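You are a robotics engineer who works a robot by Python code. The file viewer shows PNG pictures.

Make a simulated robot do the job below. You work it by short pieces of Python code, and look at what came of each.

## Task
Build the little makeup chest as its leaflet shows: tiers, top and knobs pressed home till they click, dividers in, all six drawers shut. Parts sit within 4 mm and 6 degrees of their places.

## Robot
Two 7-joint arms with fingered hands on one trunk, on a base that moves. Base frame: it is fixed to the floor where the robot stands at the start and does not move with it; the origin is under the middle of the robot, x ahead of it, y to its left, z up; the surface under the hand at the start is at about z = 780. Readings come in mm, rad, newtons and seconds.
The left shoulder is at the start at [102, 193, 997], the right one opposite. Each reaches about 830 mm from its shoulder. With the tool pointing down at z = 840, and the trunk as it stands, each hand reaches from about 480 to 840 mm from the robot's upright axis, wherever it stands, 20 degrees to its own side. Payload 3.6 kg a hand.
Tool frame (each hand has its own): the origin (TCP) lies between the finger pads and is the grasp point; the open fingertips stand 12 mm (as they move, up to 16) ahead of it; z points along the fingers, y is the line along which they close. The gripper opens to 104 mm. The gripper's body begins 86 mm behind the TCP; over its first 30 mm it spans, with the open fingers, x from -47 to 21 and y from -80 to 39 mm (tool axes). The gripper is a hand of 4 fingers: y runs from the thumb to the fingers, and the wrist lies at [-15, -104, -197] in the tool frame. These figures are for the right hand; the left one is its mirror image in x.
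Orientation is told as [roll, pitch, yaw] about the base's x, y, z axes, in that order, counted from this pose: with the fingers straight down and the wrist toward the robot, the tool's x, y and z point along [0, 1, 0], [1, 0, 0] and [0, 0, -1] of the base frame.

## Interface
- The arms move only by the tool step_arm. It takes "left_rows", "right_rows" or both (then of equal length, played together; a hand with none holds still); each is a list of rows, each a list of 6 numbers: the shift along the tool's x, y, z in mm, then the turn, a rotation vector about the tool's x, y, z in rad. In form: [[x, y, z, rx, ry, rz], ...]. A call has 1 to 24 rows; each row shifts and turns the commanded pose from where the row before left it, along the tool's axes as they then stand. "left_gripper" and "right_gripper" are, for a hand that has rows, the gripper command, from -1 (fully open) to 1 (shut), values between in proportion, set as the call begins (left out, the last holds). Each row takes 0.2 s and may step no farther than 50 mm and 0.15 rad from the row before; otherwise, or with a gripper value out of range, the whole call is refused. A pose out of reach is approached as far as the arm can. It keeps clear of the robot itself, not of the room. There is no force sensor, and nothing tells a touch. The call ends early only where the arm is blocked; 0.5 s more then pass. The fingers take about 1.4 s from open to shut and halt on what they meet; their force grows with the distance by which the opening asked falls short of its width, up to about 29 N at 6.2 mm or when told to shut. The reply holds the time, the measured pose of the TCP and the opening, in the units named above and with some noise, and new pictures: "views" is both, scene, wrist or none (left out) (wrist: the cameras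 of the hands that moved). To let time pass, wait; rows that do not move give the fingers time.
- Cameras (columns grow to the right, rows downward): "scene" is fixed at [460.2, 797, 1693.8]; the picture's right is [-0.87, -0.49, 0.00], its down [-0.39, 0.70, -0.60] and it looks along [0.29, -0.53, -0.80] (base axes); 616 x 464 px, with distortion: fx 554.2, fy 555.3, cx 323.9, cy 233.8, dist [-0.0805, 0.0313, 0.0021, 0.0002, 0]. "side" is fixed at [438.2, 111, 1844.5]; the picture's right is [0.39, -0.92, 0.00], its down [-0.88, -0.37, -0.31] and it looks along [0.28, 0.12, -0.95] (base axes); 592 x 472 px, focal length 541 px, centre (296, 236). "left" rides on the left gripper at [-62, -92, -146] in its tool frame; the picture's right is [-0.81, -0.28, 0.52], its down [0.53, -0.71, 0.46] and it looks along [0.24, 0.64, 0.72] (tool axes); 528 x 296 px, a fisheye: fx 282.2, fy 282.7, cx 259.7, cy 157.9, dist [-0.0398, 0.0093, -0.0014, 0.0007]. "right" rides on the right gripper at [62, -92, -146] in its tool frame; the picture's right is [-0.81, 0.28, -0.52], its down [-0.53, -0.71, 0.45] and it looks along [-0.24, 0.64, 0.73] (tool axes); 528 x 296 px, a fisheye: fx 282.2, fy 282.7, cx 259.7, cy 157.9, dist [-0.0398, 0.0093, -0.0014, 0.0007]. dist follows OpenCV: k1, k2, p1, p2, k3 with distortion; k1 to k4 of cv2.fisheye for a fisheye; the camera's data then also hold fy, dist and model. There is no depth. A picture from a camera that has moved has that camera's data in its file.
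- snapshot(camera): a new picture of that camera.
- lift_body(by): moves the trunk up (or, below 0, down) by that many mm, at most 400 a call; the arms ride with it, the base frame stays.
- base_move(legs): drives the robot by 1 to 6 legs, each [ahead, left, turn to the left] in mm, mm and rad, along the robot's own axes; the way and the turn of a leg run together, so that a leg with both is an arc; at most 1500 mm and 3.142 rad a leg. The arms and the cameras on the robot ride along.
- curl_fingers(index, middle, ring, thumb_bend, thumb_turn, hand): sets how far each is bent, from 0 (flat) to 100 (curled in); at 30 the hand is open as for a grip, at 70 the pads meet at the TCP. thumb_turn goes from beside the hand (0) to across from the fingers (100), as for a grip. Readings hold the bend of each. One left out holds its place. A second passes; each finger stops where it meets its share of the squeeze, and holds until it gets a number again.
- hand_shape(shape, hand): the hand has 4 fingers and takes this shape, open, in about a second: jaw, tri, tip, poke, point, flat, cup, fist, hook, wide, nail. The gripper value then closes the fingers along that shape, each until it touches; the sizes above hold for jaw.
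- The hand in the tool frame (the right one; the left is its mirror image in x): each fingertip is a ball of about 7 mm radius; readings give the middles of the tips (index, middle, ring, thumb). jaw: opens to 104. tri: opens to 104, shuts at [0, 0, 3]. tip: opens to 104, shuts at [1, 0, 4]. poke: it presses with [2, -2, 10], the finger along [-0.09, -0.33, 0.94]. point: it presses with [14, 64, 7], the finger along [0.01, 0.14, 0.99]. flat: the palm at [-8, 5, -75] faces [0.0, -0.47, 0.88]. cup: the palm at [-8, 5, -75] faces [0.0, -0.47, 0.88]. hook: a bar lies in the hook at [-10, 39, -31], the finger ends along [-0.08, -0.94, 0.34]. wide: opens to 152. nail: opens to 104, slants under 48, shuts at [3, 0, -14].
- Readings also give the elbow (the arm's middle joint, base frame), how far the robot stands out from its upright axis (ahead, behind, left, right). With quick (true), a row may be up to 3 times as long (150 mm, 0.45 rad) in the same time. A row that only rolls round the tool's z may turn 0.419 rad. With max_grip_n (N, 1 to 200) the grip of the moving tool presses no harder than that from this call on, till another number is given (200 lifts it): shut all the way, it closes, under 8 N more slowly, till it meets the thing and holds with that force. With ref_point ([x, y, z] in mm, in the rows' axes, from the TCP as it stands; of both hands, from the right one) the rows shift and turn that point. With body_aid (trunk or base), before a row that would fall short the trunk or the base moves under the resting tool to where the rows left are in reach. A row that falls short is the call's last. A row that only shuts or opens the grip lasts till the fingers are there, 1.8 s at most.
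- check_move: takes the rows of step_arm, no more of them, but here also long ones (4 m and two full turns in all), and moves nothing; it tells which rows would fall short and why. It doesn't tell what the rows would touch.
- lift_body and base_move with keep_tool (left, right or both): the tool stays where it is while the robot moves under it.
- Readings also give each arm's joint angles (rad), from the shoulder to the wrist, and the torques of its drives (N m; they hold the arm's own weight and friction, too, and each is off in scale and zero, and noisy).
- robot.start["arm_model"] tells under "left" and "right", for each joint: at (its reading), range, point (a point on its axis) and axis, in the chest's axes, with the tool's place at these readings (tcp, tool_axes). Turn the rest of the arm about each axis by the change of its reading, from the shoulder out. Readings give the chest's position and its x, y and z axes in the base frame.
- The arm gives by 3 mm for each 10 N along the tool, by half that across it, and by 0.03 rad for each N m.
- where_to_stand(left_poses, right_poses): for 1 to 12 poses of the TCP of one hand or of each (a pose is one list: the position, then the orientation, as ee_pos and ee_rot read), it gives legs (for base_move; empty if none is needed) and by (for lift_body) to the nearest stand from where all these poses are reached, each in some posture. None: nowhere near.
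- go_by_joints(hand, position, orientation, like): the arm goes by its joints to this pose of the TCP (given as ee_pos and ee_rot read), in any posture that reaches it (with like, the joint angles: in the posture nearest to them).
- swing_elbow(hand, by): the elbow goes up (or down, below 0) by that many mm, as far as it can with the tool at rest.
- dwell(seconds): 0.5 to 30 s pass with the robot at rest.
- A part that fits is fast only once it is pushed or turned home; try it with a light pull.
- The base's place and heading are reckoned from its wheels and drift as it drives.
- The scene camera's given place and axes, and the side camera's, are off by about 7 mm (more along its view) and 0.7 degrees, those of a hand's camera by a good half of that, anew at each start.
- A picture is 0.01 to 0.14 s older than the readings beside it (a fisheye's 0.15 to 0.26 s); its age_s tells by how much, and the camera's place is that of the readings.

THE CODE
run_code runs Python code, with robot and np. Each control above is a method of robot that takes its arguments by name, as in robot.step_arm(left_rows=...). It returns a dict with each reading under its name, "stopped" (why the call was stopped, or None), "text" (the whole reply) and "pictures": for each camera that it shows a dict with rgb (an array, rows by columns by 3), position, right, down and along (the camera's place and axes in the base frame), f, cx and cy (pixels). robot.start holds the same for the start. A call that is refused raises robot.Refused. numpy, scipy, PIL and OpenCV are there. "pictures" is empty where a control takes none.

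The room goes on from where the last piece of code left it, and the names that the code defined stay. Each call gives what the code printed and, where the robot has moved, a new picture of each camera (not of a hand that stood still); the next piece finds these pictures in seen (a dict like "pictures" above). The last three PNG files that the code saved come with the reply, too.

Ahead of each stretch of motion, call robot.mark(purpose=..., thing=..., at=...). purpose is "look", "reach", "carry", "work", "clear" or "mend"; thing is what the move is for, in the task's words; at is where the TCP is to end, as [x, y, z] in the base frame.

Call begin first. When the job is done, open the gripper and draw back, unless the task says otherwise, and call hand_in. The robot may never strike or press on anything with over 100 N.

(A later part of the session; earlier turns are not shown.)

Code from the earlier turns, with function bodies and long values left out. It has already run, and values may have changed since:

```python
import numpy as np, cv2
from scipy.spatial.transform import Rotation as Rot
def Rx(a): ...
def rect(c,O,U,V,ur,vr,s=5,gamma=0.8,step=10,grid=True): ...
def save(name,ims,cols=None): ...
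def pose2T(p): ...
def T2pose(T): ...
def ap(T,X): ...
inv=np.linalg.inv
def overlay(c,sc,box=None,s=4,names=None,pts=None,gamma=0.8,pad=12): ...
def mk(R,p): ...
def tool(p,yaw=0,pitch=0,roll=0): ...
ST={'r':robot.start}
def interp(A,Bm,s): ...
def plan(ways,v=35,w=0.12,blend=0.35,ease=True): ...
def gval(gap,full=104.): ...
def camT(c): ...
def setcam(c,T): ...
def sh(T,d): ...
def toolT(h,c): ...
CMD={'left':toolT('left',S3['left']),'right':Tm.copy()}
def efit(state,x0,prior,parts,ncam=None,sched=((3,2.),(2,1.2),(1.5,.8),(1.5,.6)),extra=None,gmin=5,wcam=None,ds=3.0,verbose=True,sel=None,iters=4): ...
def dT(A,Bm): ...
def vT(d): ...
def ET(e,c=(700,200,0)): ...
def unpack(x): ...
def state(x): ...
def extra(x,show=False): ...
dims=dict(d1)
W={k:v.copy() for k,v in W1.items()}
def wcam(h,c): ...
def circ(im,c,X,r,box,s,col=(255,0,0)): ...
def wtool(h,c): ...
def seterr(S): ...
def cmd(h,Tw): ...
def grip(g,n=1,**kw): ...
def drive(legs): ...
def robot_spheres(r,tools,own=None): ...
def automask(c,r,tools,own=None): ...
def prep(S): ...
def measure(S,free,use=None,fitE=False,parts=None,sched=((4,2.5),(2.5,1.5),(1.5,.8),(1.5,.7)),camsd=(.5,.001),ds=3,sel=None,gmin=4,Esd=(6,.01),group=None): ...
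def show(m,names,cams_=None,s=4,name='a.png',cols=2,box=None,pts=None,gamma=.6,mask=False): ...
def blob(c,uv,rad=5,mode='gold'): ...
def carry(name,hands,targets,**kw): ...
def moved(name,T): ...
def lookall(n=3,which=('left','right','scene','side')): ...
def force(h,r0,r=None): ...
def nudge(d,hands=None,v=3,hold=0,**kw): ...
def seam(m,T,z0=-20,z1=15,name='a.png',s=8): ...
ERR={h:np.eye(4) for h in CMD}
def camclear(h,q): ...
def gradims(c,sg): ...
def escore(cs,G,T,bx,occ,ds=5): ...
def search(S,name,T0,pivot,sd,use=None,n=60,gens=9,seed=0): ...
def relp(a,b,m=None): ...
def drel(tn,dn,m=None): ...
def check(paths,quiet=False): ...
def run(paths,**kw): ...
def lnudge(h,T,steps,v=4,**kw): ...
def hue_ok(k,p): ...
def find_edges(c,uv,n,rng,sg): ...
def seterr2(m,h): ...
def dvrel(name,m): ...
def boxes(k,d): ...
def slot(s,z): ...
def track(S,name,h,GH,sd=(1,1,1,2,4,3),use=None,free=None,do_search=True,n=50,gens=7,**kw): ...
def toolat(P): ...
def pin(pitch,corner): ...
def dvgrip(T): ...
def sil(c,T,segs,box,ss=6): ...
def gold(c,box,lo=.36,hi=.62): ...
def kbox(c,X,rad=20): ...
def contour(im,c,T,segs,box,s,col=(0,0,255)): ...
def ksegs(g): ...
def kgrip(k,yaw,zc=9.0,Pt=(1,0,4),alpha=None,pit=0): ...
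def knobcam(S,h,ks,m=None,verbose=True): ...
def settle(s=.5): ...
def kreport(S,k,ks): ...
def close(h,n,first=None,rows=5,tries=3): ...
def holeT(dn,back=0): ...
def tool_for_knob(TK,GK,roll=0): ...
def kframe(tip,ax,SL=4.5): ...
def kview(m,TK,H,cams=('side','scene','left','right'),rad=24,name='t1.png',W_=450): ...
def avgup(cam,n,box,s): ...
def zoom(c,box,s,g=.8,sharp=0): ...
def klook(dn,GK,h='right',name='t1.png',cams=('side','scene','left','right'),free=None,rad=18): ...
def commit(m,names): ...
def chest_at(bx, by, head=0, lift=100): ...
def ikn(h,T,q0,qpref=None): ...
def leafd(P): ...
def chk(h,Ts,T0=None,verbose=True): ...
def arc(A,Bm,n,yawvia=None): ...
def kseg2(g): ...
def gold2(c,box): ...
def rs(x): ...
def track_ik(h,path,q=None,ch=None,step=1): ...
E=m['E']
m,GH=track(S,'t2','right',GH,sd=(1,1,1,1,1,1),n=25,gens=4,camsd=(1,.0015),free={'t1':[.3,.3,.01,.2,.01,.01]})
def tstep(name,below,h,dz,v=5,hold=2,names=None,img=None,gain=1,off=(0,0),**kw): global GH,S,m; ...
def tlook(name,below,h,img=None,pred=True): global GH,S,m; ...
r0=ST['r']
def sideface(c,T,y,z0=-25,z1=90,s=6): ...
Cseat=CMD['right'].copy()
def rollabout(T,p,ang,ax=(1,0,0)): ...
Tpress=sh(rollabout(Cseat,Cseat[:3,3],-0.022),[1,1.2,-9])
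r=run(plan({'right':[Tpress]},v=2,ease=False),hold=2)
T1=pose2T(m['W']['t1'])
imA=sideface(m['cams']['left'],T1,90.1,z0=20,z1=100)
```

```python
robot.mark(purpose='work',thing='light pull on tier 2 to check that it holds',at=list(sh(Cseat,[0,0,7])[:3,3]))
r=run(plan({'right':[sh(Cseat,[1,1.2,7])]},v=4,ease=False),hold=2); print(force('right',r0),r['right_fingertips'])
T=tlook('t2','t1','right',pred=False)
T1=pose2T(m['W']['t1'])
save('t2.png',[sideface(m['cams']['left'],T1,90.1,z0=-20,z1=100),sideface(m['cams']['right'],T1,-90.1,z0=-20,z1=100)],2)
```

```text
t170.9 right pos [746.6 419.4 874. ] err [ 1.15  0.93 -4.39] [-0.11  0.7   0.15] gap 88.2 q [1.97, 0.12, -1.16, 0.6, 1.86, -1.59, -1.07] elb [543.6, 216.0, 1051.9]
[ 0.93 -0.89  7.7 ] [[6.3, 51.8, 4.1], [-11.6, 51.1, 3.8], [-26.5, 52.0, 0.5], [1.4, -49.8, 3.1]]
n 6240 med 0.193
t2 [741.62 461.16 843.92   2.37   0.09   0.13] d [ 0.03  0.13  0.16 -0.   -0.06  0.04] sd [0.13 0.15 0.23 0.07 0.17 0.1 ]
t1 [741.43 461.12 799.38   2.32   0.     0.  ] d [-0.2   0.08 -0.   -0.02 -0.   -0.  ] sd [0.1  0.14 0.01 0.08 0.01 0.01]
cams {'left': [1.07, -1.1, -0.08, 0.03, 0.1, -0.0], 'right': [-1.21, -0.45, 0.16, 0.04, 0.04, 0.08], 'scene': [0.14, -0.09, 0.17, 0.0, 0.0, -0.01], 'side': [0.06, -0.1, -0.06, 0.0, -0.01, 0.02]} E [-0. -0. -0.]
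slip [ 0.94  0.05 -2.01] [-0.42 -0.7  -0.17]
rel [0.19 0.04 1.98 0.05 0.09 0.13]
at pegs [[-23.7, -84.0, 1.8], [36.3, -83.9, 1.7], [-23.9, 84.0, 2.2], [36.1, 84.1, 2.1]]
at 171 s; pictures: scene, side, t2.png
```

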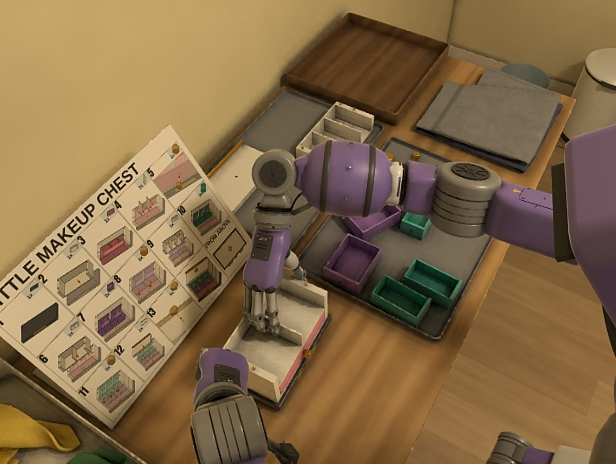

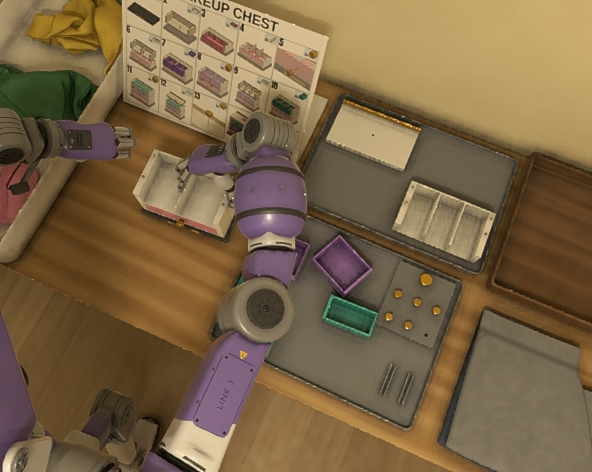

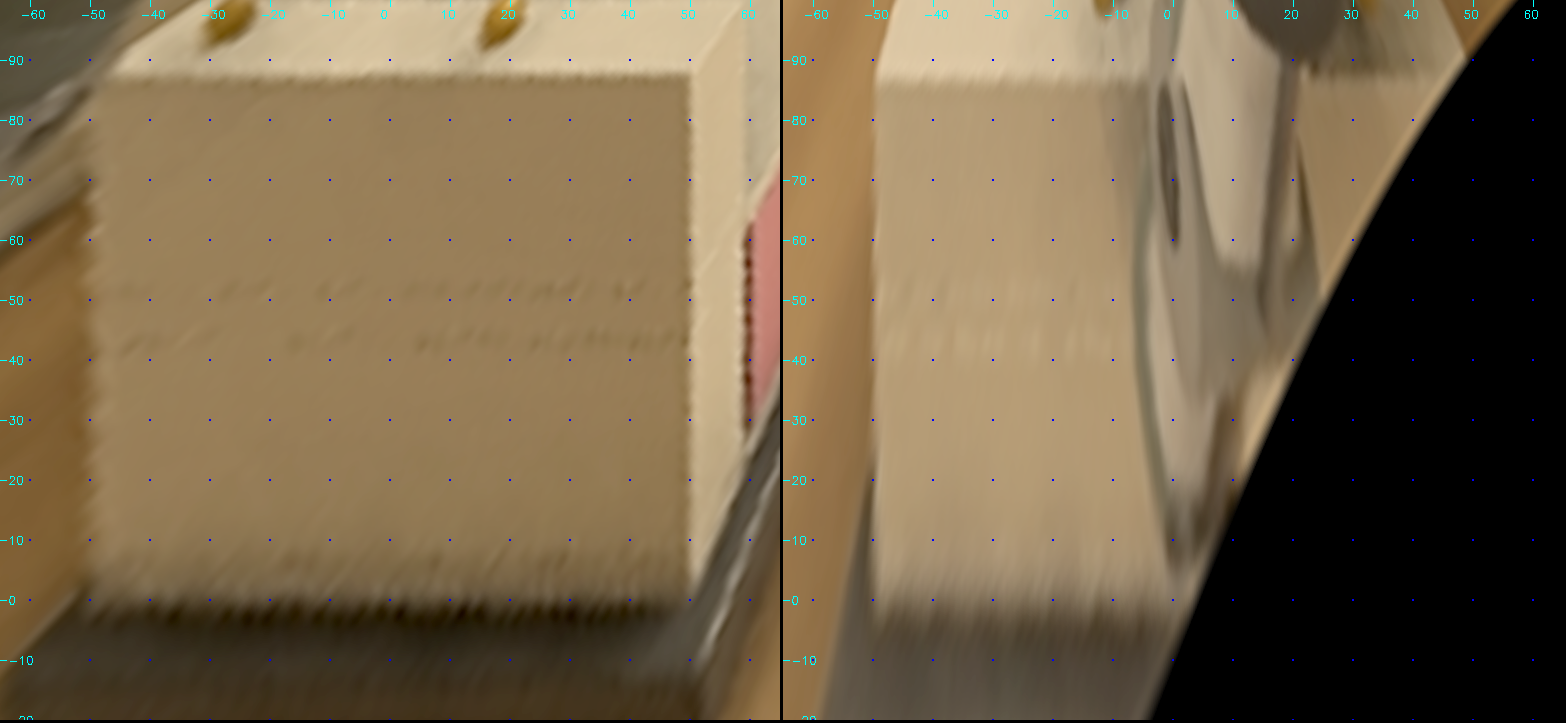

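```python
dims['tH']=43.6; W['t2']=T2pose(pose2T(W['t1'])@mk(np.eye(3),[0,0,43.6])); W['t3'][2]=784.2
GD=tool([48.6,5,24],0)   # tool in drawer frame
def bay(tn,y,proud=0,dz=0): return pose2T(W[tn])@mk(np.eye(3),[-50-proud,y,3.4+dz])
def tiltabout(T,pt,ang):
    P=mk(np.eye(3),pt); return T@P@mk(Rx(np.radians(ang)),[0,0,0])@inv(P)
Tn=m['tools']['right']; Ts=[sh(Tn,[0,0,45])]
for dn,y,yv in(('pu2',40,-61.6),('pu1',-40,92.8)):
    Tp=pose2T(W[dn])@GD; Tq=bay('t2',y,27)@GD
    Ts+=[interp(Ts[-1],sh(Tp,[0,0,90]),.5),sh(Tp,[0,0,50]),Tp,sh(Tp,[0,0,60]),interp(sh(Tp,[0,0,120]),sh(Tq,[0,0,55]),.5),sh(Tq,[0,0,50]),Tq]
    Tt=sh(tiltabout(Tq,[0,-59.4,2],-15),[0,0,5]); print(ap(inv(pose2T(W['t2']))@Tt,[[6,59,3],[-28,60,0],[0,-59.4,2]]))
    Ts+=[Tt,sh(Tt,[32,0,0]),sh(Tt,[10,0,50])]
chk('right',[cmd('right',T) for T in Ts])
for o in track_ik('right',[cmd('right',T) for T in Ts]): print(o)
```

```text
[[ 26.82  51.    60.08]
 [ 27.01  17.    63.23]
 [-87.8   45.    30.4 ]]
[[ 26.82 -29.    60.08]
 [ 27.01 -63.    63.23]
 [-87.8  -35.    30.4 ]]
OK
([2.05, 0.1, -1.15, 0.56, 1.88, -1.66, -1.03], np.float64(0.0), [549.0, 224.0, 1077.0], 41)
([1.91, 0.64, -1.1, 1.2, 1.84, -1.48, -0.8], np.float64(0.0), [499.0, 61.0, 1048.0], 62)
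([1.73, 1.0, -1.05, 1.35, 1.81, -1.26, -0.88], np.float64(0.0), [418.0, -22.0, 1033.0], 72)
([1.65, 0.98, -1.07, 1.31, 1.81, -1.17, -0.95], np.float64(0.0), [416.0, -18.0, 1015.0], 75)
([1.75, 1.0, -1.05, 1.36, 1.81, -1.28, -0.87], np.float64(0.0), [418.0, -22.0, 1036.0], 71)
([1.94, 0.79, -1.21, 1.84, 1.22, -1.23, 0.46], np.float64(0.0), [474.0, 25.0, 1057.0], 90)
([2.02, 0.15, -1.35, 1.62, 0.82, -1.63, 1.32], np.float64(0.0), [548.0, 209.0, 1064.0], 65)
([1.94, 0.16, -1.42, 1.62, 0.75, -1.56, 1.36], np.float64(0.0), [544.0, 206.0, 1038.0], 59)
([1.96, 0.2, -1.51, 1.82, 0.5, -1.6, 1.52], np.float64(0.0), [543.0, 196.0, 1041.0], 52)
([1.97, 0.18, -1.5, 1.7, 0.51, -1.51, 1.46], np.float64(0.0), [544.0, 199.0, 1044.0], 49)
([2.05, 0.19, -1.43, 1.79, 0.59, -1.63, 1.45], np.float64(0.0), [547.0, 198.0, 1069.0], 57)
([2.22, 0.29, -1.64, 1.74, 0.96, -1.92, 2.14], np.float64(0.0), [543.0, 167.0, 1117.0], 71)
([2.18, 0.44, -1.74, 1.49, 1.28, -1.97, 2.59], np.float64(0.0), [532.0, 122.0, 1101.0], 83)
([2.1, 0.42, -1.78, 1.45, 1.23, -1.89, 2.61], np.float64(0.0), [533.0, 127.0, 1075.0], 81)
([2.21, 0.44, -1.75, 1.49, 1.3, -1.98, 2.58], np.float64(0.001), [532.0, 122.0, 1108.0], 84)
([2.35, 0.41, -1.73, 1.75, 1.17, -1.77, 2.05], np.float64(0.0), [529.0, 129.0, 1151.0], 61)
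([2.33, 0.41, -1.71, 1.8, 1.08, -1.34, 1.45], np.float64(0.0), [531.0, 130.0, 1145.0], 45)
([2.24, 0.4, -1.77, 1.8, 0.97, -1.29, 1.51], np.float64(0.0), [535.0, 133.0, 1119.0], 38)
([2.27, 0.42, -1.84, 2.0, 0.66, -1.37, 1.74], np.float64(0.0), [532.0, 125.0, 1125.0], 27)
([2.27, 0.41, -1.84, 1.87, 0.67, -1.29, 1.67], np.float64(0.0), [533.0, 130.0, 1124.0], 25)
([2.36, 0.43, -1.78, 1.97, 0.79, -1.37, 1.65], np.float64(0.0), [527.0, 123.0, 1153.0], 32)
at 171 s; pictures: scene, side
```

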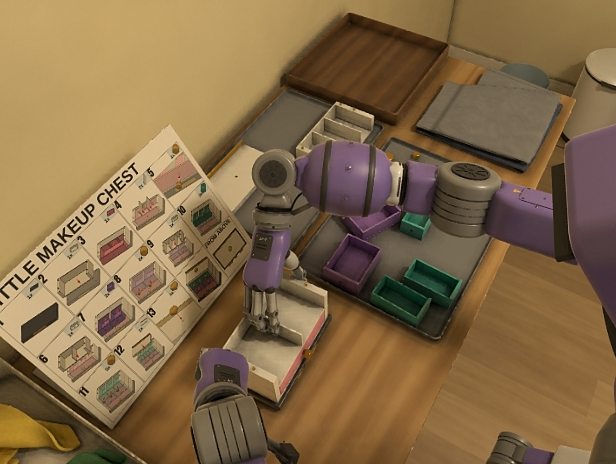

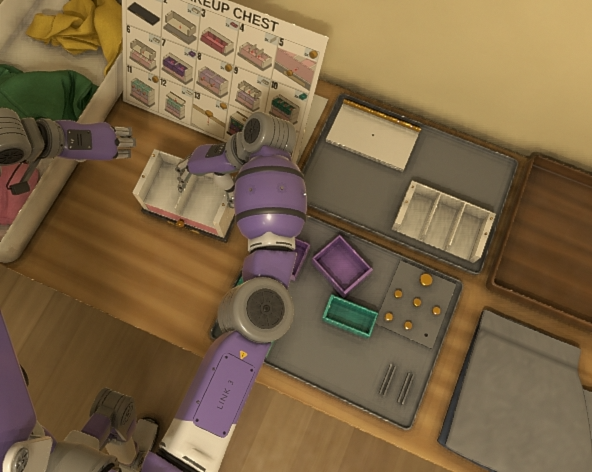

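```python
robot.mark(purpose='clear',thing='tier 2',at=list(sh(Cseat,[0,0,48])[:3,3]))
r=run({'right':[sh(Cseat,[1,1,3])]*3},grip={'right':-1},max_grip_n=200); print(r['right_fingertips'])
assert r['right_fingertips'][3][1]<-56 and r['right_fingertips'][0][1]>56
Tp=pose2T(W['pu2'])@GD
robot.mark(purpose='reach',thing='first purple drawer',at=list((inv(E)@Tp)[:3,3]))
a=sh(Cseat,[0,0,50]); b=cmd('right',sh(Tp,[0,0,45]))
p=plan({'right':[a,sh(interp(a,b,.6),[0,0,10]),b]},v=[22,45,40],w=.1); r=run(p,hold=2)
S=lookall(6); m=measure(S,{'pu2':[1.5,1.5,.1,1,.1,.1],'pu1':[1.5,1.5,.1,1,.1,.1],'t2':[1,1,1,.5,.1,.1]},camsd=(1.5,.002)); show(m,['pu2','pu1'],['right','side','scene'],s=4,name='t1.png',cols=3)
```

```text
t172.0 right pos [746.7 420.2 873.4] err [ 1.25  1.93 -0.99] [-0.19  0.13  0.13] gap 103.4 q [1.97, 0.12, -1.16, 0.6, 1.86, -1.59, -1.06] elb [546.7, 216.6, 1052.2]
[[6.1, 58.8, 3.1], [-10.4, 57.9, 3.7], [-27.3, 58.9, 0.5], [0.4, -59.0, 0.9]]
t174.5 right pos [729.9 133.  856.7] err [-1.48  0.19  1.32] [-0.12  0.62 -0.08] gap 103.8 q [1.76, 1.0, -1.11, 1.35, 1.84, -1.24, -0.88] elb [416.5, -23.8, 1034.8]
n 9645 med 0.175
pu2 [710.91  82.21 785.08  63.89  -0.01  -0.03] d [ 0.05 -0.13 -0.   -0.02 -0.01 -0.03] sd [0.18 0.12 0.09 0.14 0.09 0.09]
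pu1 [709.25 297.22 785.08 -90.43   0.05   0.05] d [ 0.1   0.06 -0.01  0.04  0.05  0.05] sd [0.15 0.13 0.09 0.12 0.08 0.09]
t2 [741.91 461.02 842.76   2.43   0.03   0.06] d [ 0.28 -0.02 -0.22  0.09  0.03  0.05] sd [0.11 0.12 0.2  0.07 0.09 0.07]
cams {'left': [0.95, -0.92, 0.05, 0.06, 0.11, -0.05], 'right': [-0.67, -0.02, 1.05, 0.08, 0.0, 0.04], 'scene': [0.15, -0.14, 0.17, 0.0, -0.0, -0.01], 'side': [0.11, -0.06, 0.03, 0.0, -0.0, 0.01]} E [-0. -0.  0.]
at 175 s; pictures: scene, right, side
```

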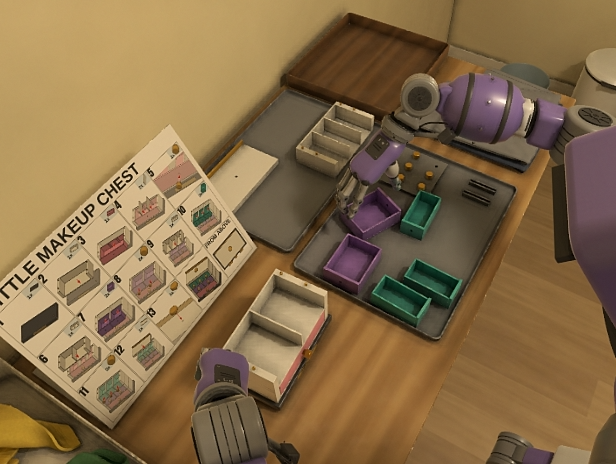

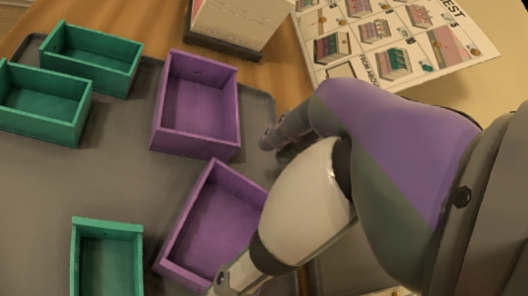

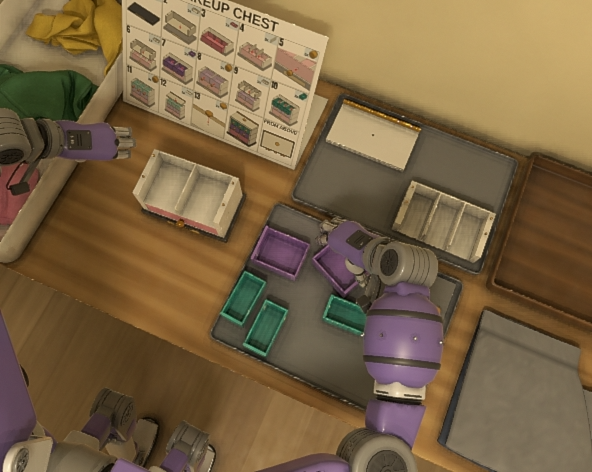

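View /workdir/runs/start0/t1.png

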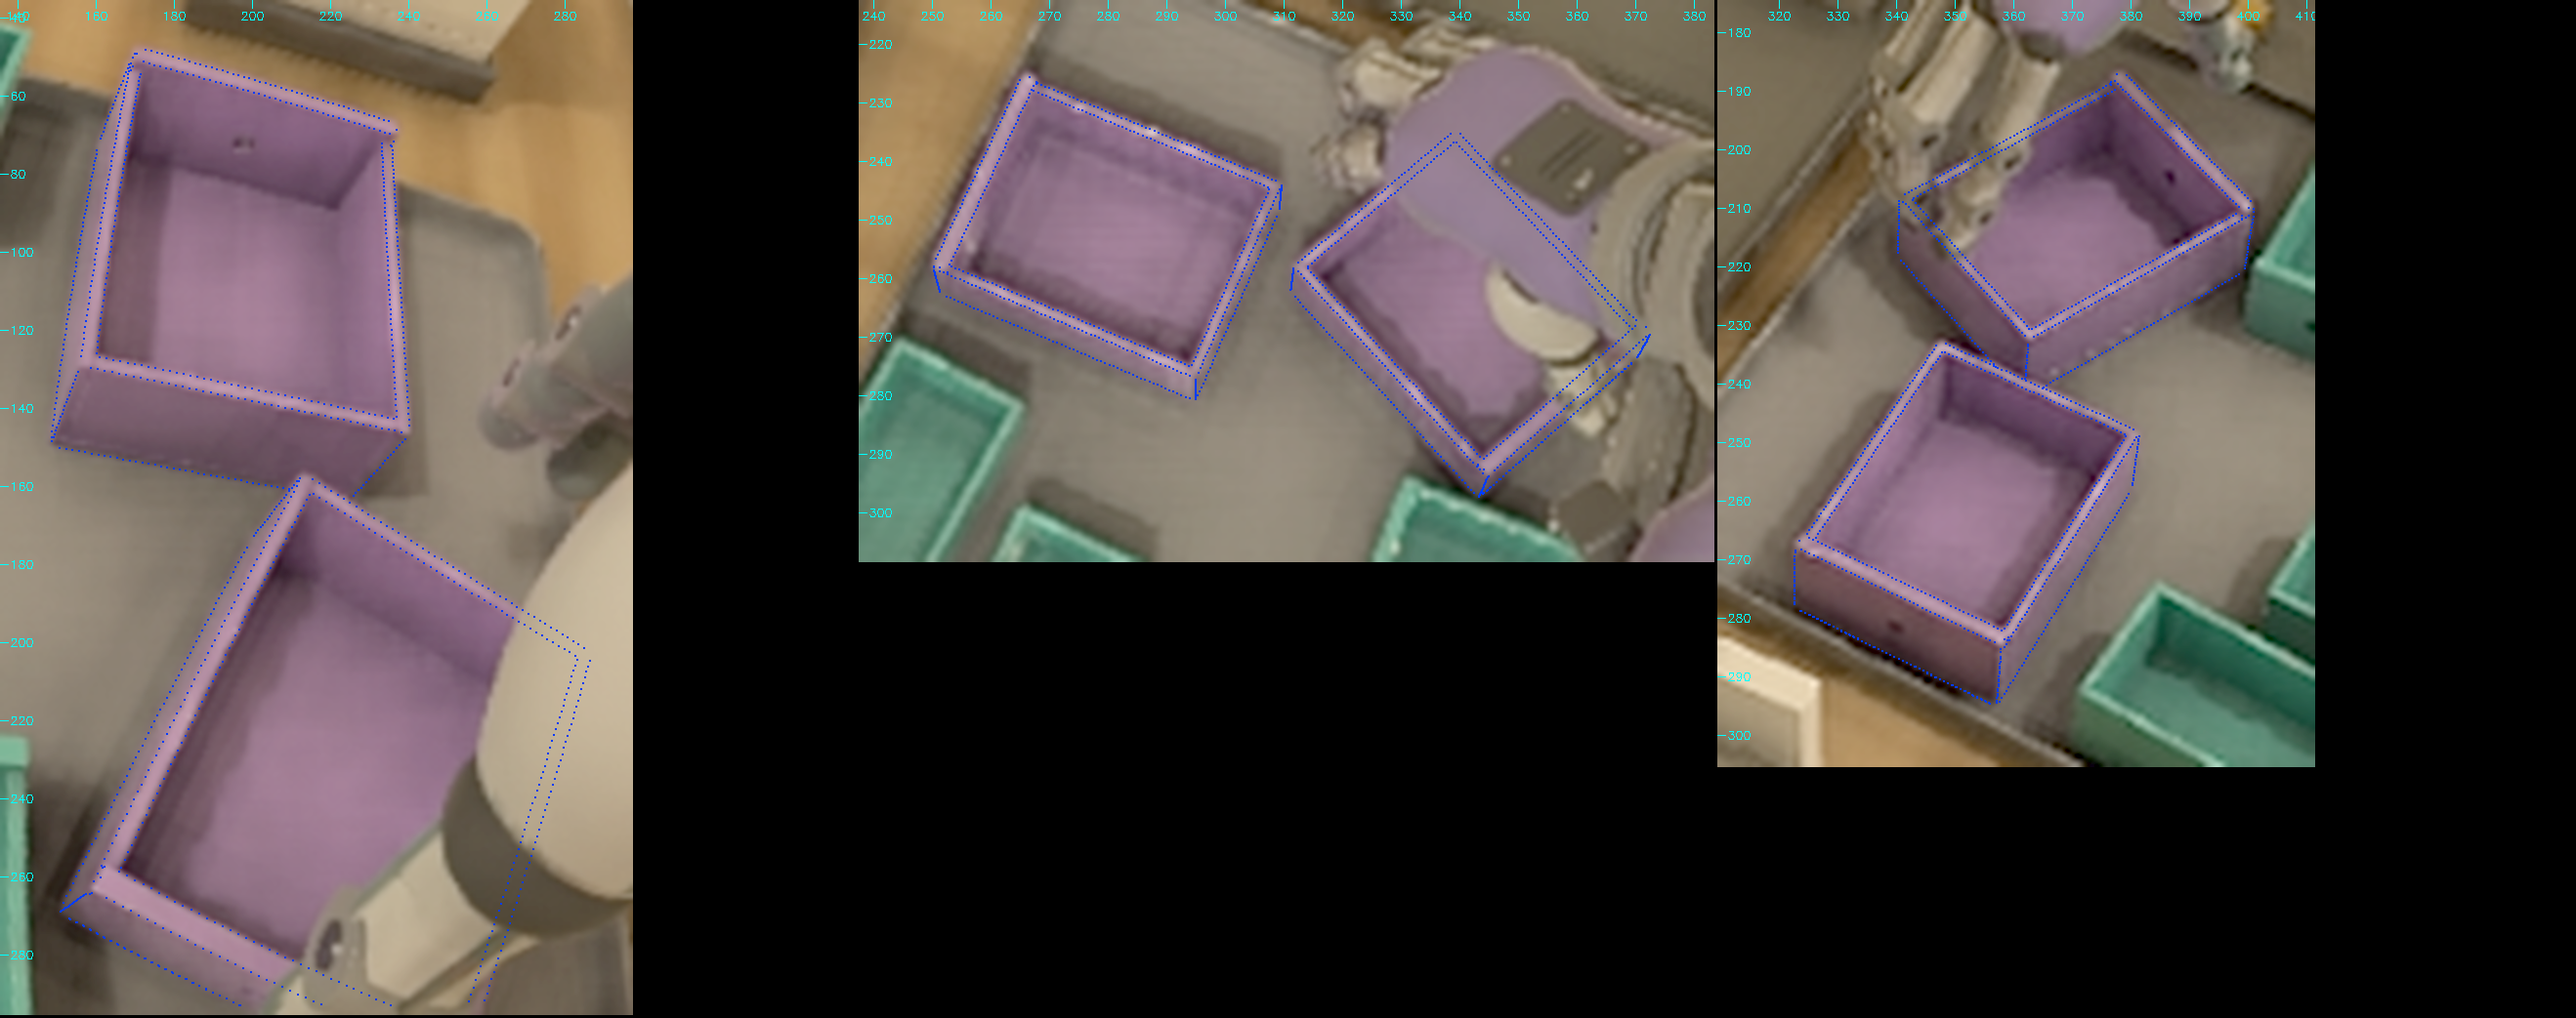

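```python
commit(m,['pu1','pu2']); W['t2']=T2pose(pose2T(W['t1'])@mk(np.eye(3),[0,0,43.5])); seterr2(m,'right'); print(ERR['right'][:3,3])
GD=tool([48.3,5,24],0); Tp=pose2T(W['pu2'])@GD; r0=ST['r']
p=plan({'right':[cmd('right',sh(Tp,[0,0,28])),cmd('right',Tp)]},v=[12,9],blend=.3); r=run(p,hold=1); print(force('right',r0))
S=lookall(4,('right','side','scene')); m=measure(S,{'pu2':[1,1,.1,1,.1,.1]},camsd=(1,.0015))
print(ap(inv(pose2T(m['W']['pu2']))@m['tools']['right'],r['right_fingertips']))
```

```text
[ 0.93  0.45 -0.32]
t176.4 right pos [729.5 130.9 809. ] err [-1.17 -0.14  0.23] [-0.11  0.68 -0.08] gap 98.7 q [1.66, 1.0, -1.1, 1.33, 1.83, -1.15, -0.96] elb [413.9, -20.3, 1018.0]
[-0.48 -0.8  -1.84]
n 7894 med 0.167
pu2 [710.83  82.11 785.08  63.89  -0.02  -0.06] d [-0.07 -0.1  -0.   -0.   -0.   -0.03] sd [0.18 0.14 0.1  0.14 0.09 0.09]
cams {'right': [-0.07, 0.42, 0.93, 0.07, 0.01, -0.05], 'scene': [0.21, -0.07, 0.19, 0.0, -0.0, -0.01], 'side': [0.07, -0.05, -0.08, -0.0, -0.0, 0.0]} E [0. 0. 0.]
[[107.33  10.79  21.97]
 [107.22  -5.91  19.54]
 [107.43 -23.01  23.91]
 [-10.57   4.88  22.07]]
at 176 s; pictures: scene, right, side
```

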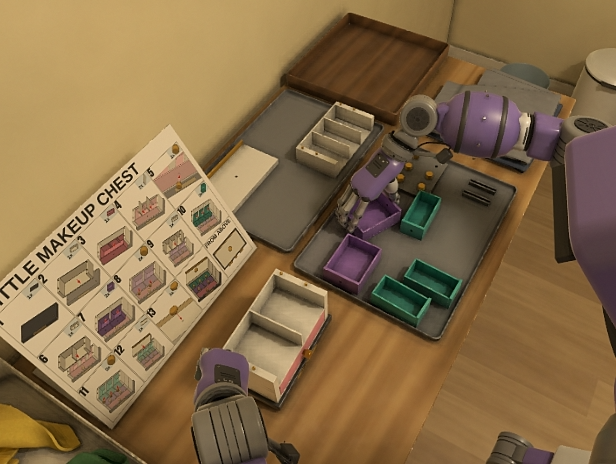

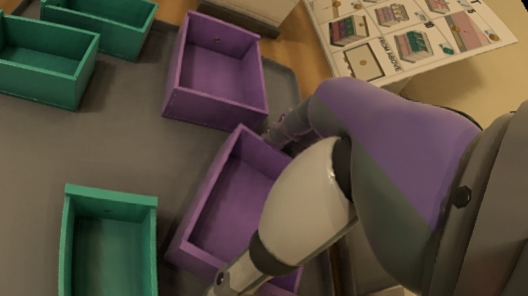

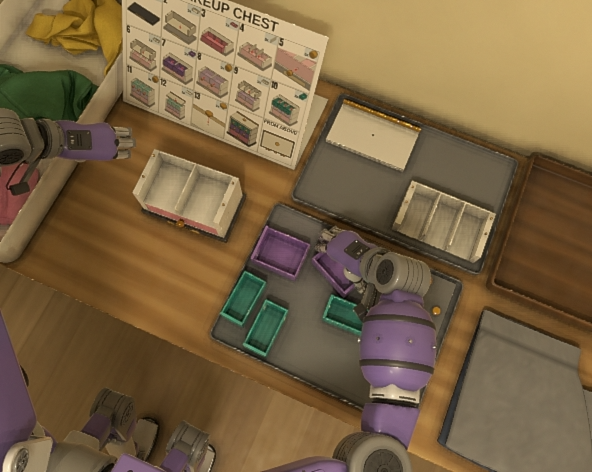

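```python
W['pu2']=m['W']['pu2']; seterr2(m,'right'); GH=inv(m['tools']['right'])@pose2T(W['pu2'])
r=close('right',14,rows=4); assert 88<r['right_finger_gap']<97
PR=27
Tq=bay('t2',40,PR,52)@inv(GH)
robot.mark(purpose='carry',thing='first purple drawer into the left bay of tier 2',at=list((inv(E)@bay('t2',40,PR)@inv(GH))[:3,3]))
a=sh(CMD['right'],[0,-2,50]); b=cmd('right',Tq); c_=interp(a,b,.42); c_[2,3]=b[2,3]+14; d_=interp(a,b,.8); d_[2,3]=b[2,3]+12
p=plan({'right':[a,c_,d_,b]},v=[20,42,42,25],w=.12,blend=.5)
cor=np.array([[x,y,z] for x in(0,97) for y in(-37,37) for z in(0,37)])
for T in p['right']:
    P=ap(E@T@ERR['right']@GH,cor); print(P.min(0).round(),P.max(0).round(),end=' | ')
r=run(p,hold=2); print(r['right_fingertips'])
S=lookall(6); m,GH=track(S,'pu2','right',GH,sd=(1,1,1,2,2,2),n=30,gens=5,camsd=(1,.0015),free={'t2':[.3,.3,.3,.2,.01,.01]}); drel('t2','pu2',m)
show(m,['pu2','t2'],s=3,name='t2.png',cols=2)
```

```text
gap 91.9 [[6.1, 56.3, 4.0], [-11.0, 53.5, 3.0], [-27.6, 53.4, -0.1], [1.7, -55.8, 2.3]]
[678.  65. 795.] [787. 185. 833.] | [678.  65. 814.] [787. 185. 851.] | [676.  74. 833.] [787. 194. 870.] | [674.  96. 851.] [787. 217. 888.] | [670. 130. 868.] [787. 252. 905.] | [667. 165. 885.] [787. 287. 922.] | [664. 202. 899.] [786. 322. 936.] | [662. 241. 907.] [784. 358. 944.] | [660. 282. 911.] [781. 394. 948.] | [660. 324. 911.] [778. 429. 948.] | [659. 362. 909.] [774. 461. 946.] | [660. 395. 907.] [770. 487. 944.] | [660. 423. 904.] [767. 509. 941.] | [661. 449. 900.] [763. 530. 937.] | [662. 461. 898.] [761. 539. 935.] | t181.4 right pos [711.2 509.6 921.1] err [ 0.03  1.79 -0.86] [-0.37  0.3   0.05] gap 91.7 q [2.04, 0.14, -1.37, 1.62, 0.83, -1.64, 1.33] elb [549.2, 216.7, 1069.1]
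[[6.3, 53.9, 4.4], [-11.0, 51.6, 3.9], [-26.6, 51.6, 0.2], [-0.1, -56.1, 1.8]]
search [ 0.12 -0.04 -1.97  0.83  0.52 -0.08] 921.0
n 5441 med 0.185
pu2 [661.84 499.28 896.98   2.6    0.56  -0.13] d [-0.77  0.9   0.37  0.31  0.08 -0.14] sd [0.32 0.28 0.4  0.2  0.28 0.28]
t2 [741.87 461.15 843.05   2.44   0.     0.  ] d [0.25 0.11 0.17 0.1  0.   0.  ] sd [0.14 0.1  0.21 0.07 0.01 0.01]
cams {'left': [0.48, -0.1, -0.85, -0.0, 0.03, 0.05], 'right': [-1.24, -0.75, 0.05, 0.03, -0.07, 0.0], 'scene': [0.08, -0.08, 0.08, 0.0, 0.0, -0.01], 'side': [0.05, -0.08, 0.16, -0.0, 0.0, -0.0]} E [-0.  0.  0.]
slip in hand [-1.03 -0.37 -0.8 ] [0.62 0.59 0.19]
rel [-78.34  41.5   53.93   0.17   0.56  -0.13] back bottom [18.26 41.78 52.99] back top [18.58 41.86 85.99]
at 181 s; pictures: scene, right, side, t2.png
```

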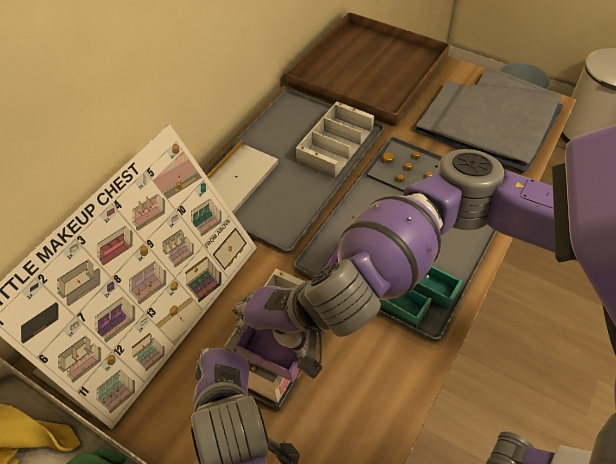

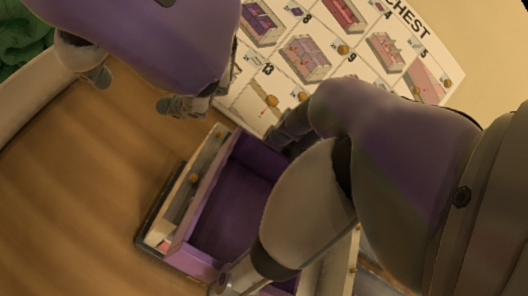

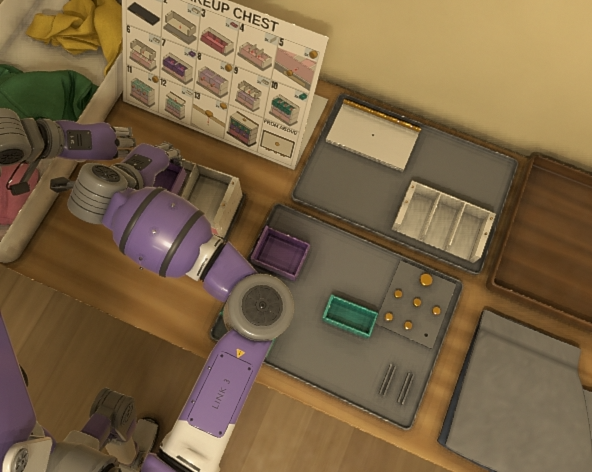

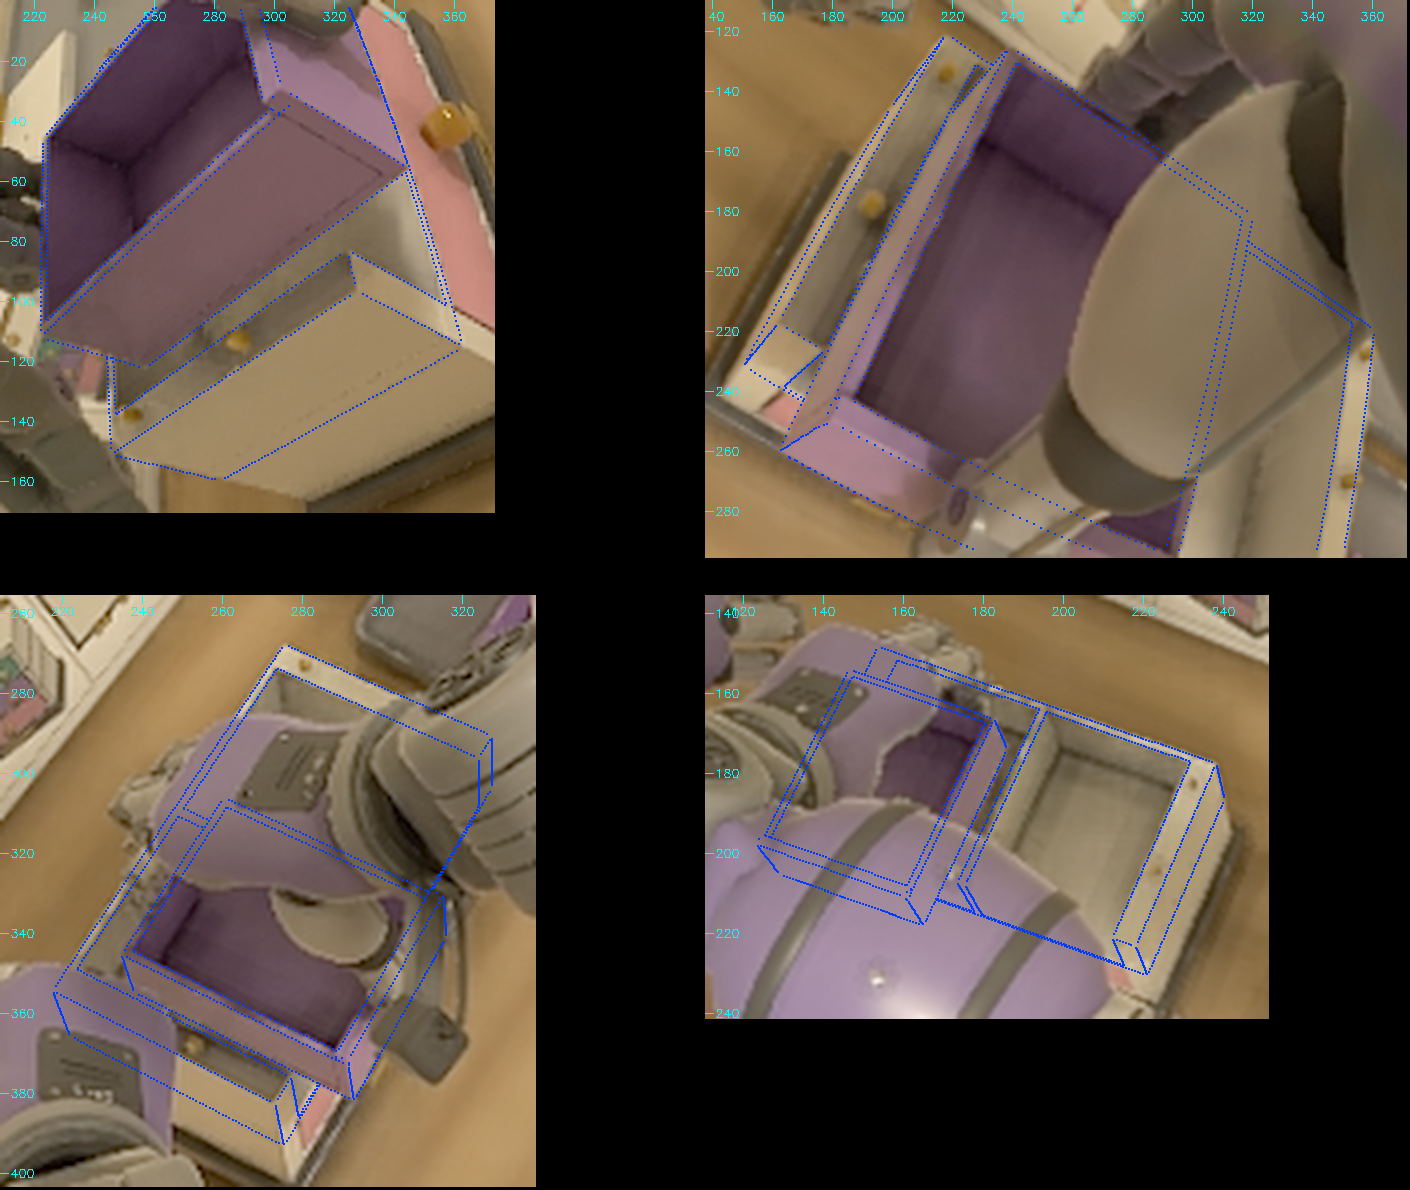

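```python
def dlook(dn,tn,h,img=None,pred=True):
    global GH,m,S
    S=lookall(6)
    if pred: W[dn]=T2pose(wtool(h,S[h])@GH)
    m=measure(S,{dn:[2,2,2,2,2,2],tn:[.3,.3,.3,.2,.01,.01]},camsd=(1,.0015)); W[dn]=m['W'][dn]
    G_=inv(m['tools'][h])@pose2T(W[dn]); d=dT(GH,G_); print('slip',d[:3],np.degrees(d[3:])); GH=G_
    T=drel(tn,dn,m)
    if img: show(m,[dn,tn],s=3,name=img,cols=2)
    return T
def dstep(dn,tn,h,y,proud,dz,v=5,hold=2,img=None,**kw):
    Tg=pose2T(m['W'][tn])@mk(np.eye(3),[-50-proud,y,3.4+dz])
    r=run(carry(dn,[h],[Tg],v=v,w=.03),hold=hold,**kw); return dlook(dn,tn,h,img)
T=dstep('pu2','t2','right',40,PR,43.5); r0=ST['r']
```

```text
t182.3 right pos [712.  508.2 915.8] err [-0.35  2.03  0.38] [-0.16  0.29  0.22] gap 91.7 q [2.02, 0.15, -1.38, 1.63, 0.81, -1.62, 1.34] elb [547.1, 208.8, 1064.6]
n 5469 med 0.185
pu2 [663.14 498.59 891.31   2.49  -0.25   1.59] d [ 0.21  2.36  0.85 -0.1  -0.25  1.55] sd [0.44 0.33 0.45 0.25 0.36 0.28]
t2 [741.87 461.01 842.98   2.41   0.     0.  ] d [ 0.24 -0.03  0.1   0.08  0.    0.  ] sd [0.14 0.1  0.2  0.07 0.01 0.01]
cams {'left': [0.26, 0.14, -1.09, 0.01, 0.04, 0.01], 'right': [-0.7, -0.9, 0.56, 0.0, 0.0, 0.0], 'scene': [0.12, -0.1, 0.12, 0.0, 0.0, -0.02], 'side': [0.07, -0.07, 0.23, -0.0, 0.0, -0.01]} E [-0.  0. -0.]
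slip [-0.5   1.43  1.21] [ 1.55 -0.24 -0.1 ]
rel [-77.08  40.87  48.32   0.08  -0.26   1.58] back bottom [19.52 40.99 48.75] back top [19.38 40.08 81.74]
at 182 s; pictures: scene, right, side
```

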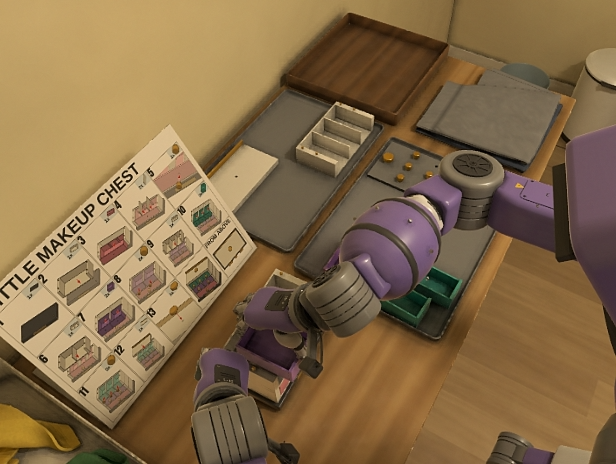

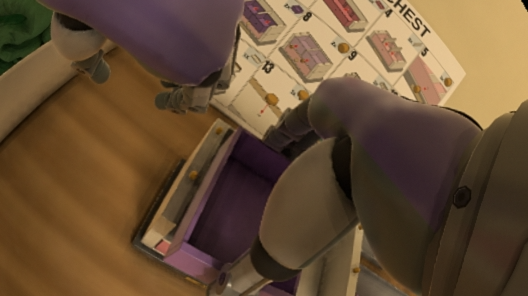

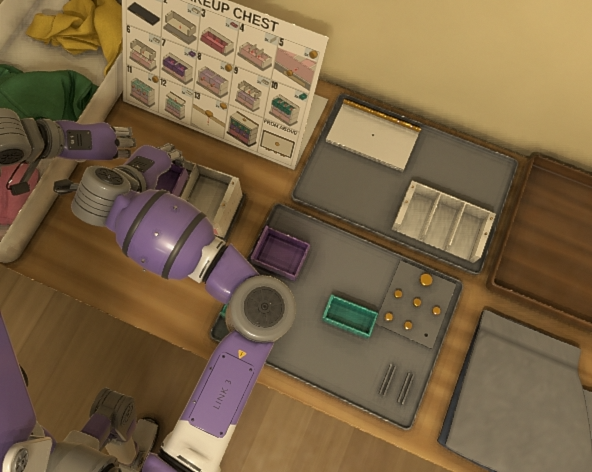

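```python
mA=m; GA=GH
m,GB=track(S,'pu2','right',GH,sd=(1,1.5,1.5,1.5,1,1),n=50,gens=7,camsd=(1,.0015),free={'t2':[.3,.3,.3,.2,.01,.01]}); drel('t2','pu2',m)
ims=[]
for mm in(mA,m):
    for k in('left','right'): ims.append(overlay(mm['cams'][k],mm['sc'],{'left':(225,0,370,135),'right':(150,115,300,275)}[k],5,['pu2'],None,.6))
save('a.png',ims,2)
```

```text
search [ 2.2  -0.54 -1.62 -1.89 -0.41 -0.31] 948.0
n 5480 med 0.18
pu2 [664.22 497.6  890.25   2.35   0.12   0.06] d [-0.53  0.78  0.41  0.17  0.77  0.37] sd [0.37 0.31 0.41 0.23 0.3  0.28]
t2 [741.86 461.02 843.02   2.41   0.     0.  ] d [ 0.23 -0.02  0.15  0.07  0.    0.  ] sd [0.14 0.1  0.2  0.07 0.01 0.01]
cams {'left': [0.15, 0.1, -1.18, -0.0, 0.05, 0.01], 'right': [-0.92, -0.93, 0.69, -0.01, 0.03, -0.0], 'scene': [0.12, -0.1, 0.12, 0.0, 0.0, -0.02], 'side': [0.07, -0.06, 0.26, -0.0, 0.0, -0.01]} E [-0.  0. -0.]
slip in hand [ 0.98 -1.14 -0.87] [-1.5   0.37 -0.13]
rel [-76.04  39.81  47.22  -0.06   0.11   0.05] back bottom [20.56 39.71 47.03] back top [20.62 39.68 80.03]
at 182 s; pictures: a.png
```

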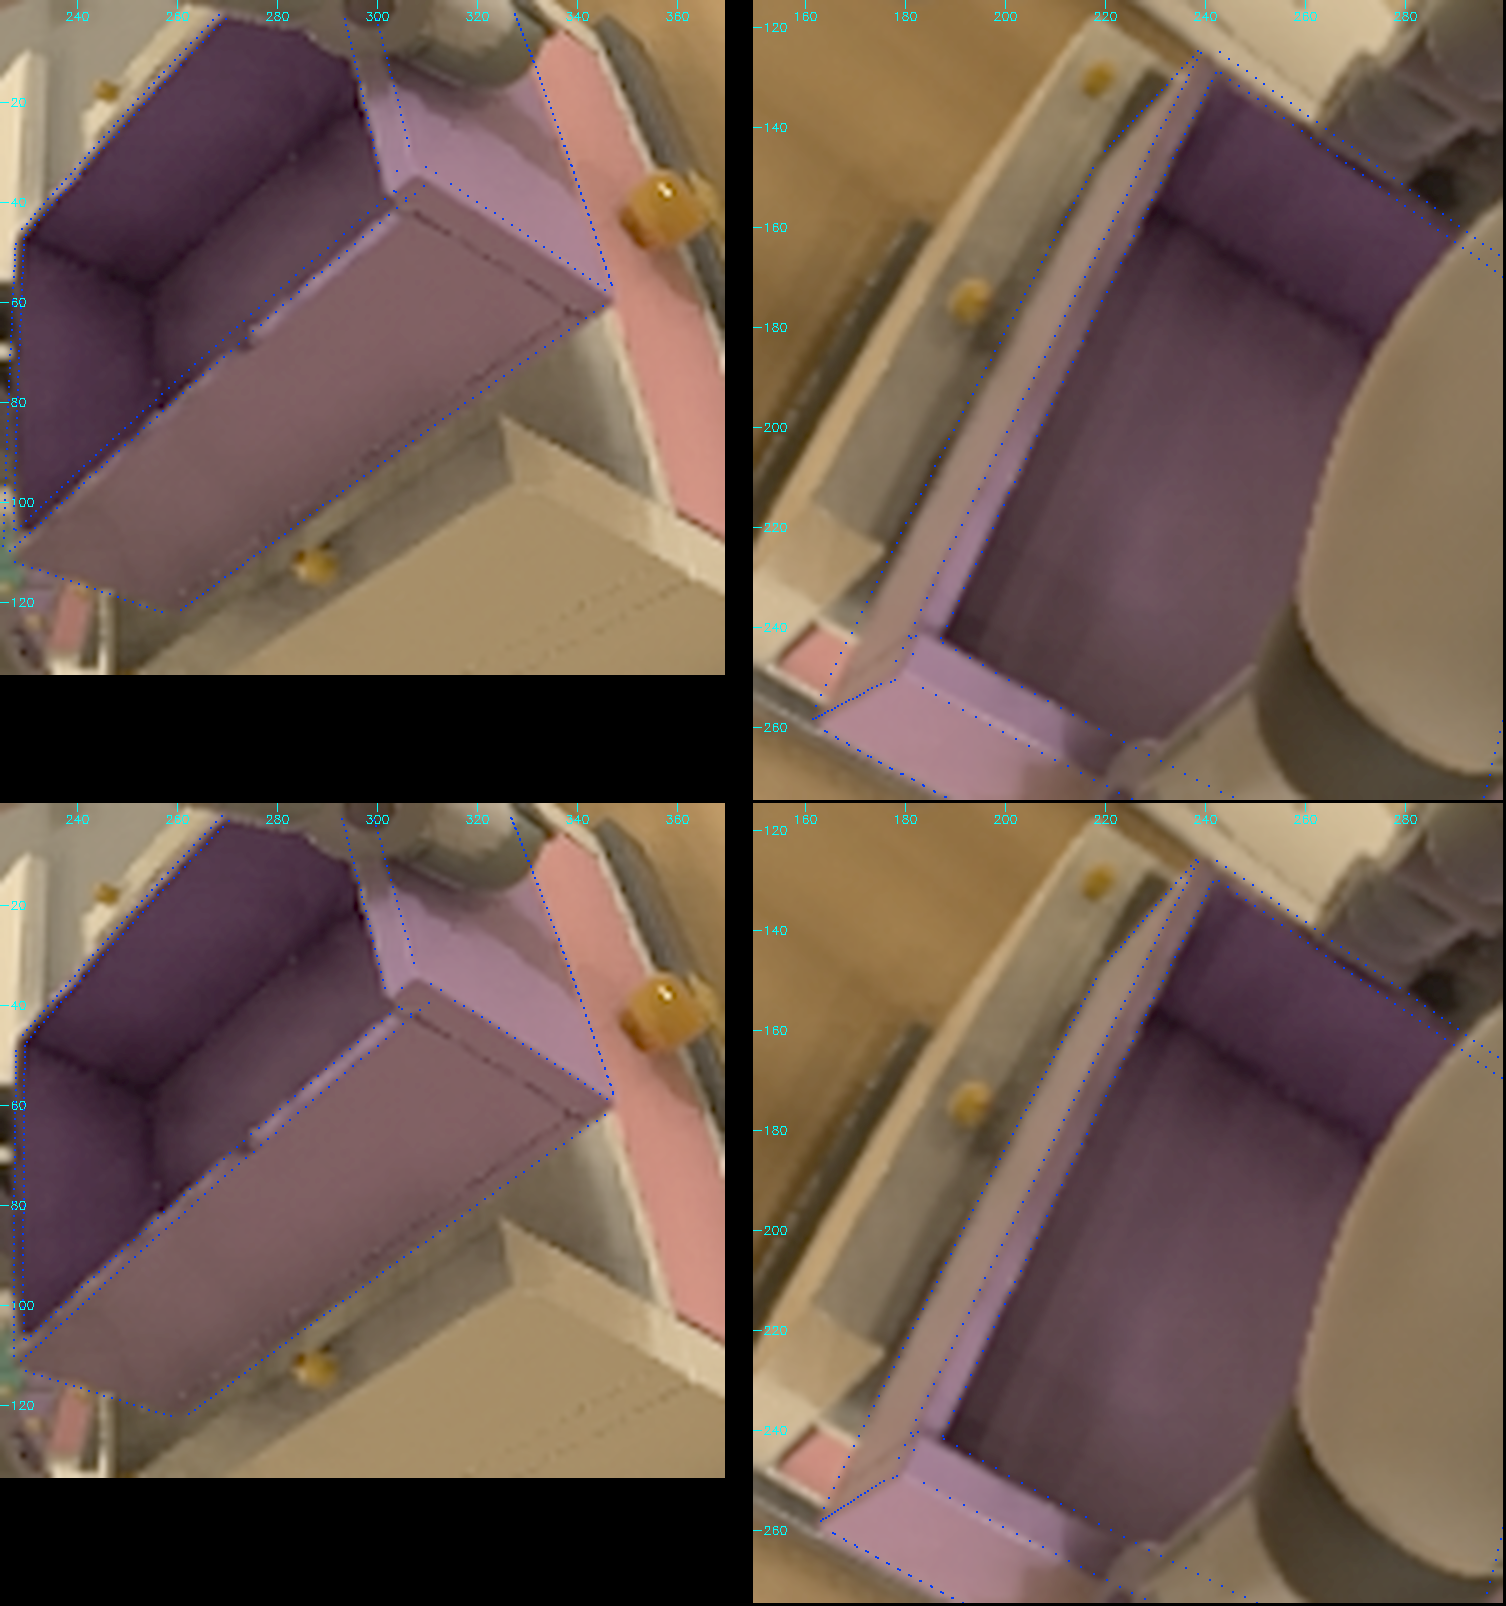

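```python
GH=GB; TT=pose2T(W['t2'])
r=lnudge('right',TT,[[-.5,0,-9]],v=3,hold=1); f=force('right',r0); print(f)
assert f[2]>-4
r=lnudge('right',TT,[[-.5,0,-32]],v=8,hold=2); print(force('right',r0))
S=lookall(6); m,GH=track(S,'pu2','right',GH,sd=(1,1,1,1,1,1),n=30,gens=5,camsd=(1,.0015),free={'t2':[.3,.3,.3,.2,.01,.01]}); drel('t2','pu2',m)
show(m,['pu2','t2'],s=3,name='t1.png',cols=2)
```

```text
t183.6 right pos [712.5 507.7 906.2] err [ 0.65  1.55 -0.22] [-0.27  0.29  0.22] gap 91.7 q [2.01, 0.15, -1.39, 1.63, 0.8, -1.62, 1.34] elb [545.9, 208.5, 1057.0]
[-0.61  0.4   0.74]
t185.1 right pos [711.2 505.8 874.9] err [-0.15 -0.32  0.48] [-0.27  0.29  0.22] gap 92.0 q [1.97, 0.16, -1.44, 1.64, 0.76, -1.57, 1.37] elb [543.8, 204.8, 1044.5]
[-1.71 -1.32  1.55]
search [ 0.71 -0.32  1.45 -3.12 -0.69 -0.56] 542.0
n 4981 med 0.173
pu2 [662.25 495.79 850.11   2.69  -0.01  -1.18] d [-2.39  1.12 -1.31  0.79  0.46  1.83] sd [0.46 0.37 0.49 0.25 0.39 0.39]
t2 [741.82 461.2  843.     2.34   0.     0.  ] d [0.19 0.16 0.12 0.   0.   0.  ] sd [0.14 0.1  0.21 0.07 0.01 0.01]
cams {'left': [0.43, 0.17, -1.0, -0.01, -0.02, -0.05], 'right': [-1.18, 0.13, -0.21, -0.02, -0.05, -0.02], 'scene': [0.15, -0.08, 0.11, 0.01, 0.0, -0.02], 'side': [0.05, -0.07, 0.13, -0.0, 0.0, -0.0]} E [-0.  0.  0.]
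slip in hand [-0.74 -0.86  0.44] [-1.31 -0.3   0.21]
rel [-78.09  37.81   7.1    0.35  -0.01  -1.18] back bottom [18.51 38.41  7.12] back top [18.49 39.09 40.12]
at 185 s; pictures: scene, right, side, t1.png
```

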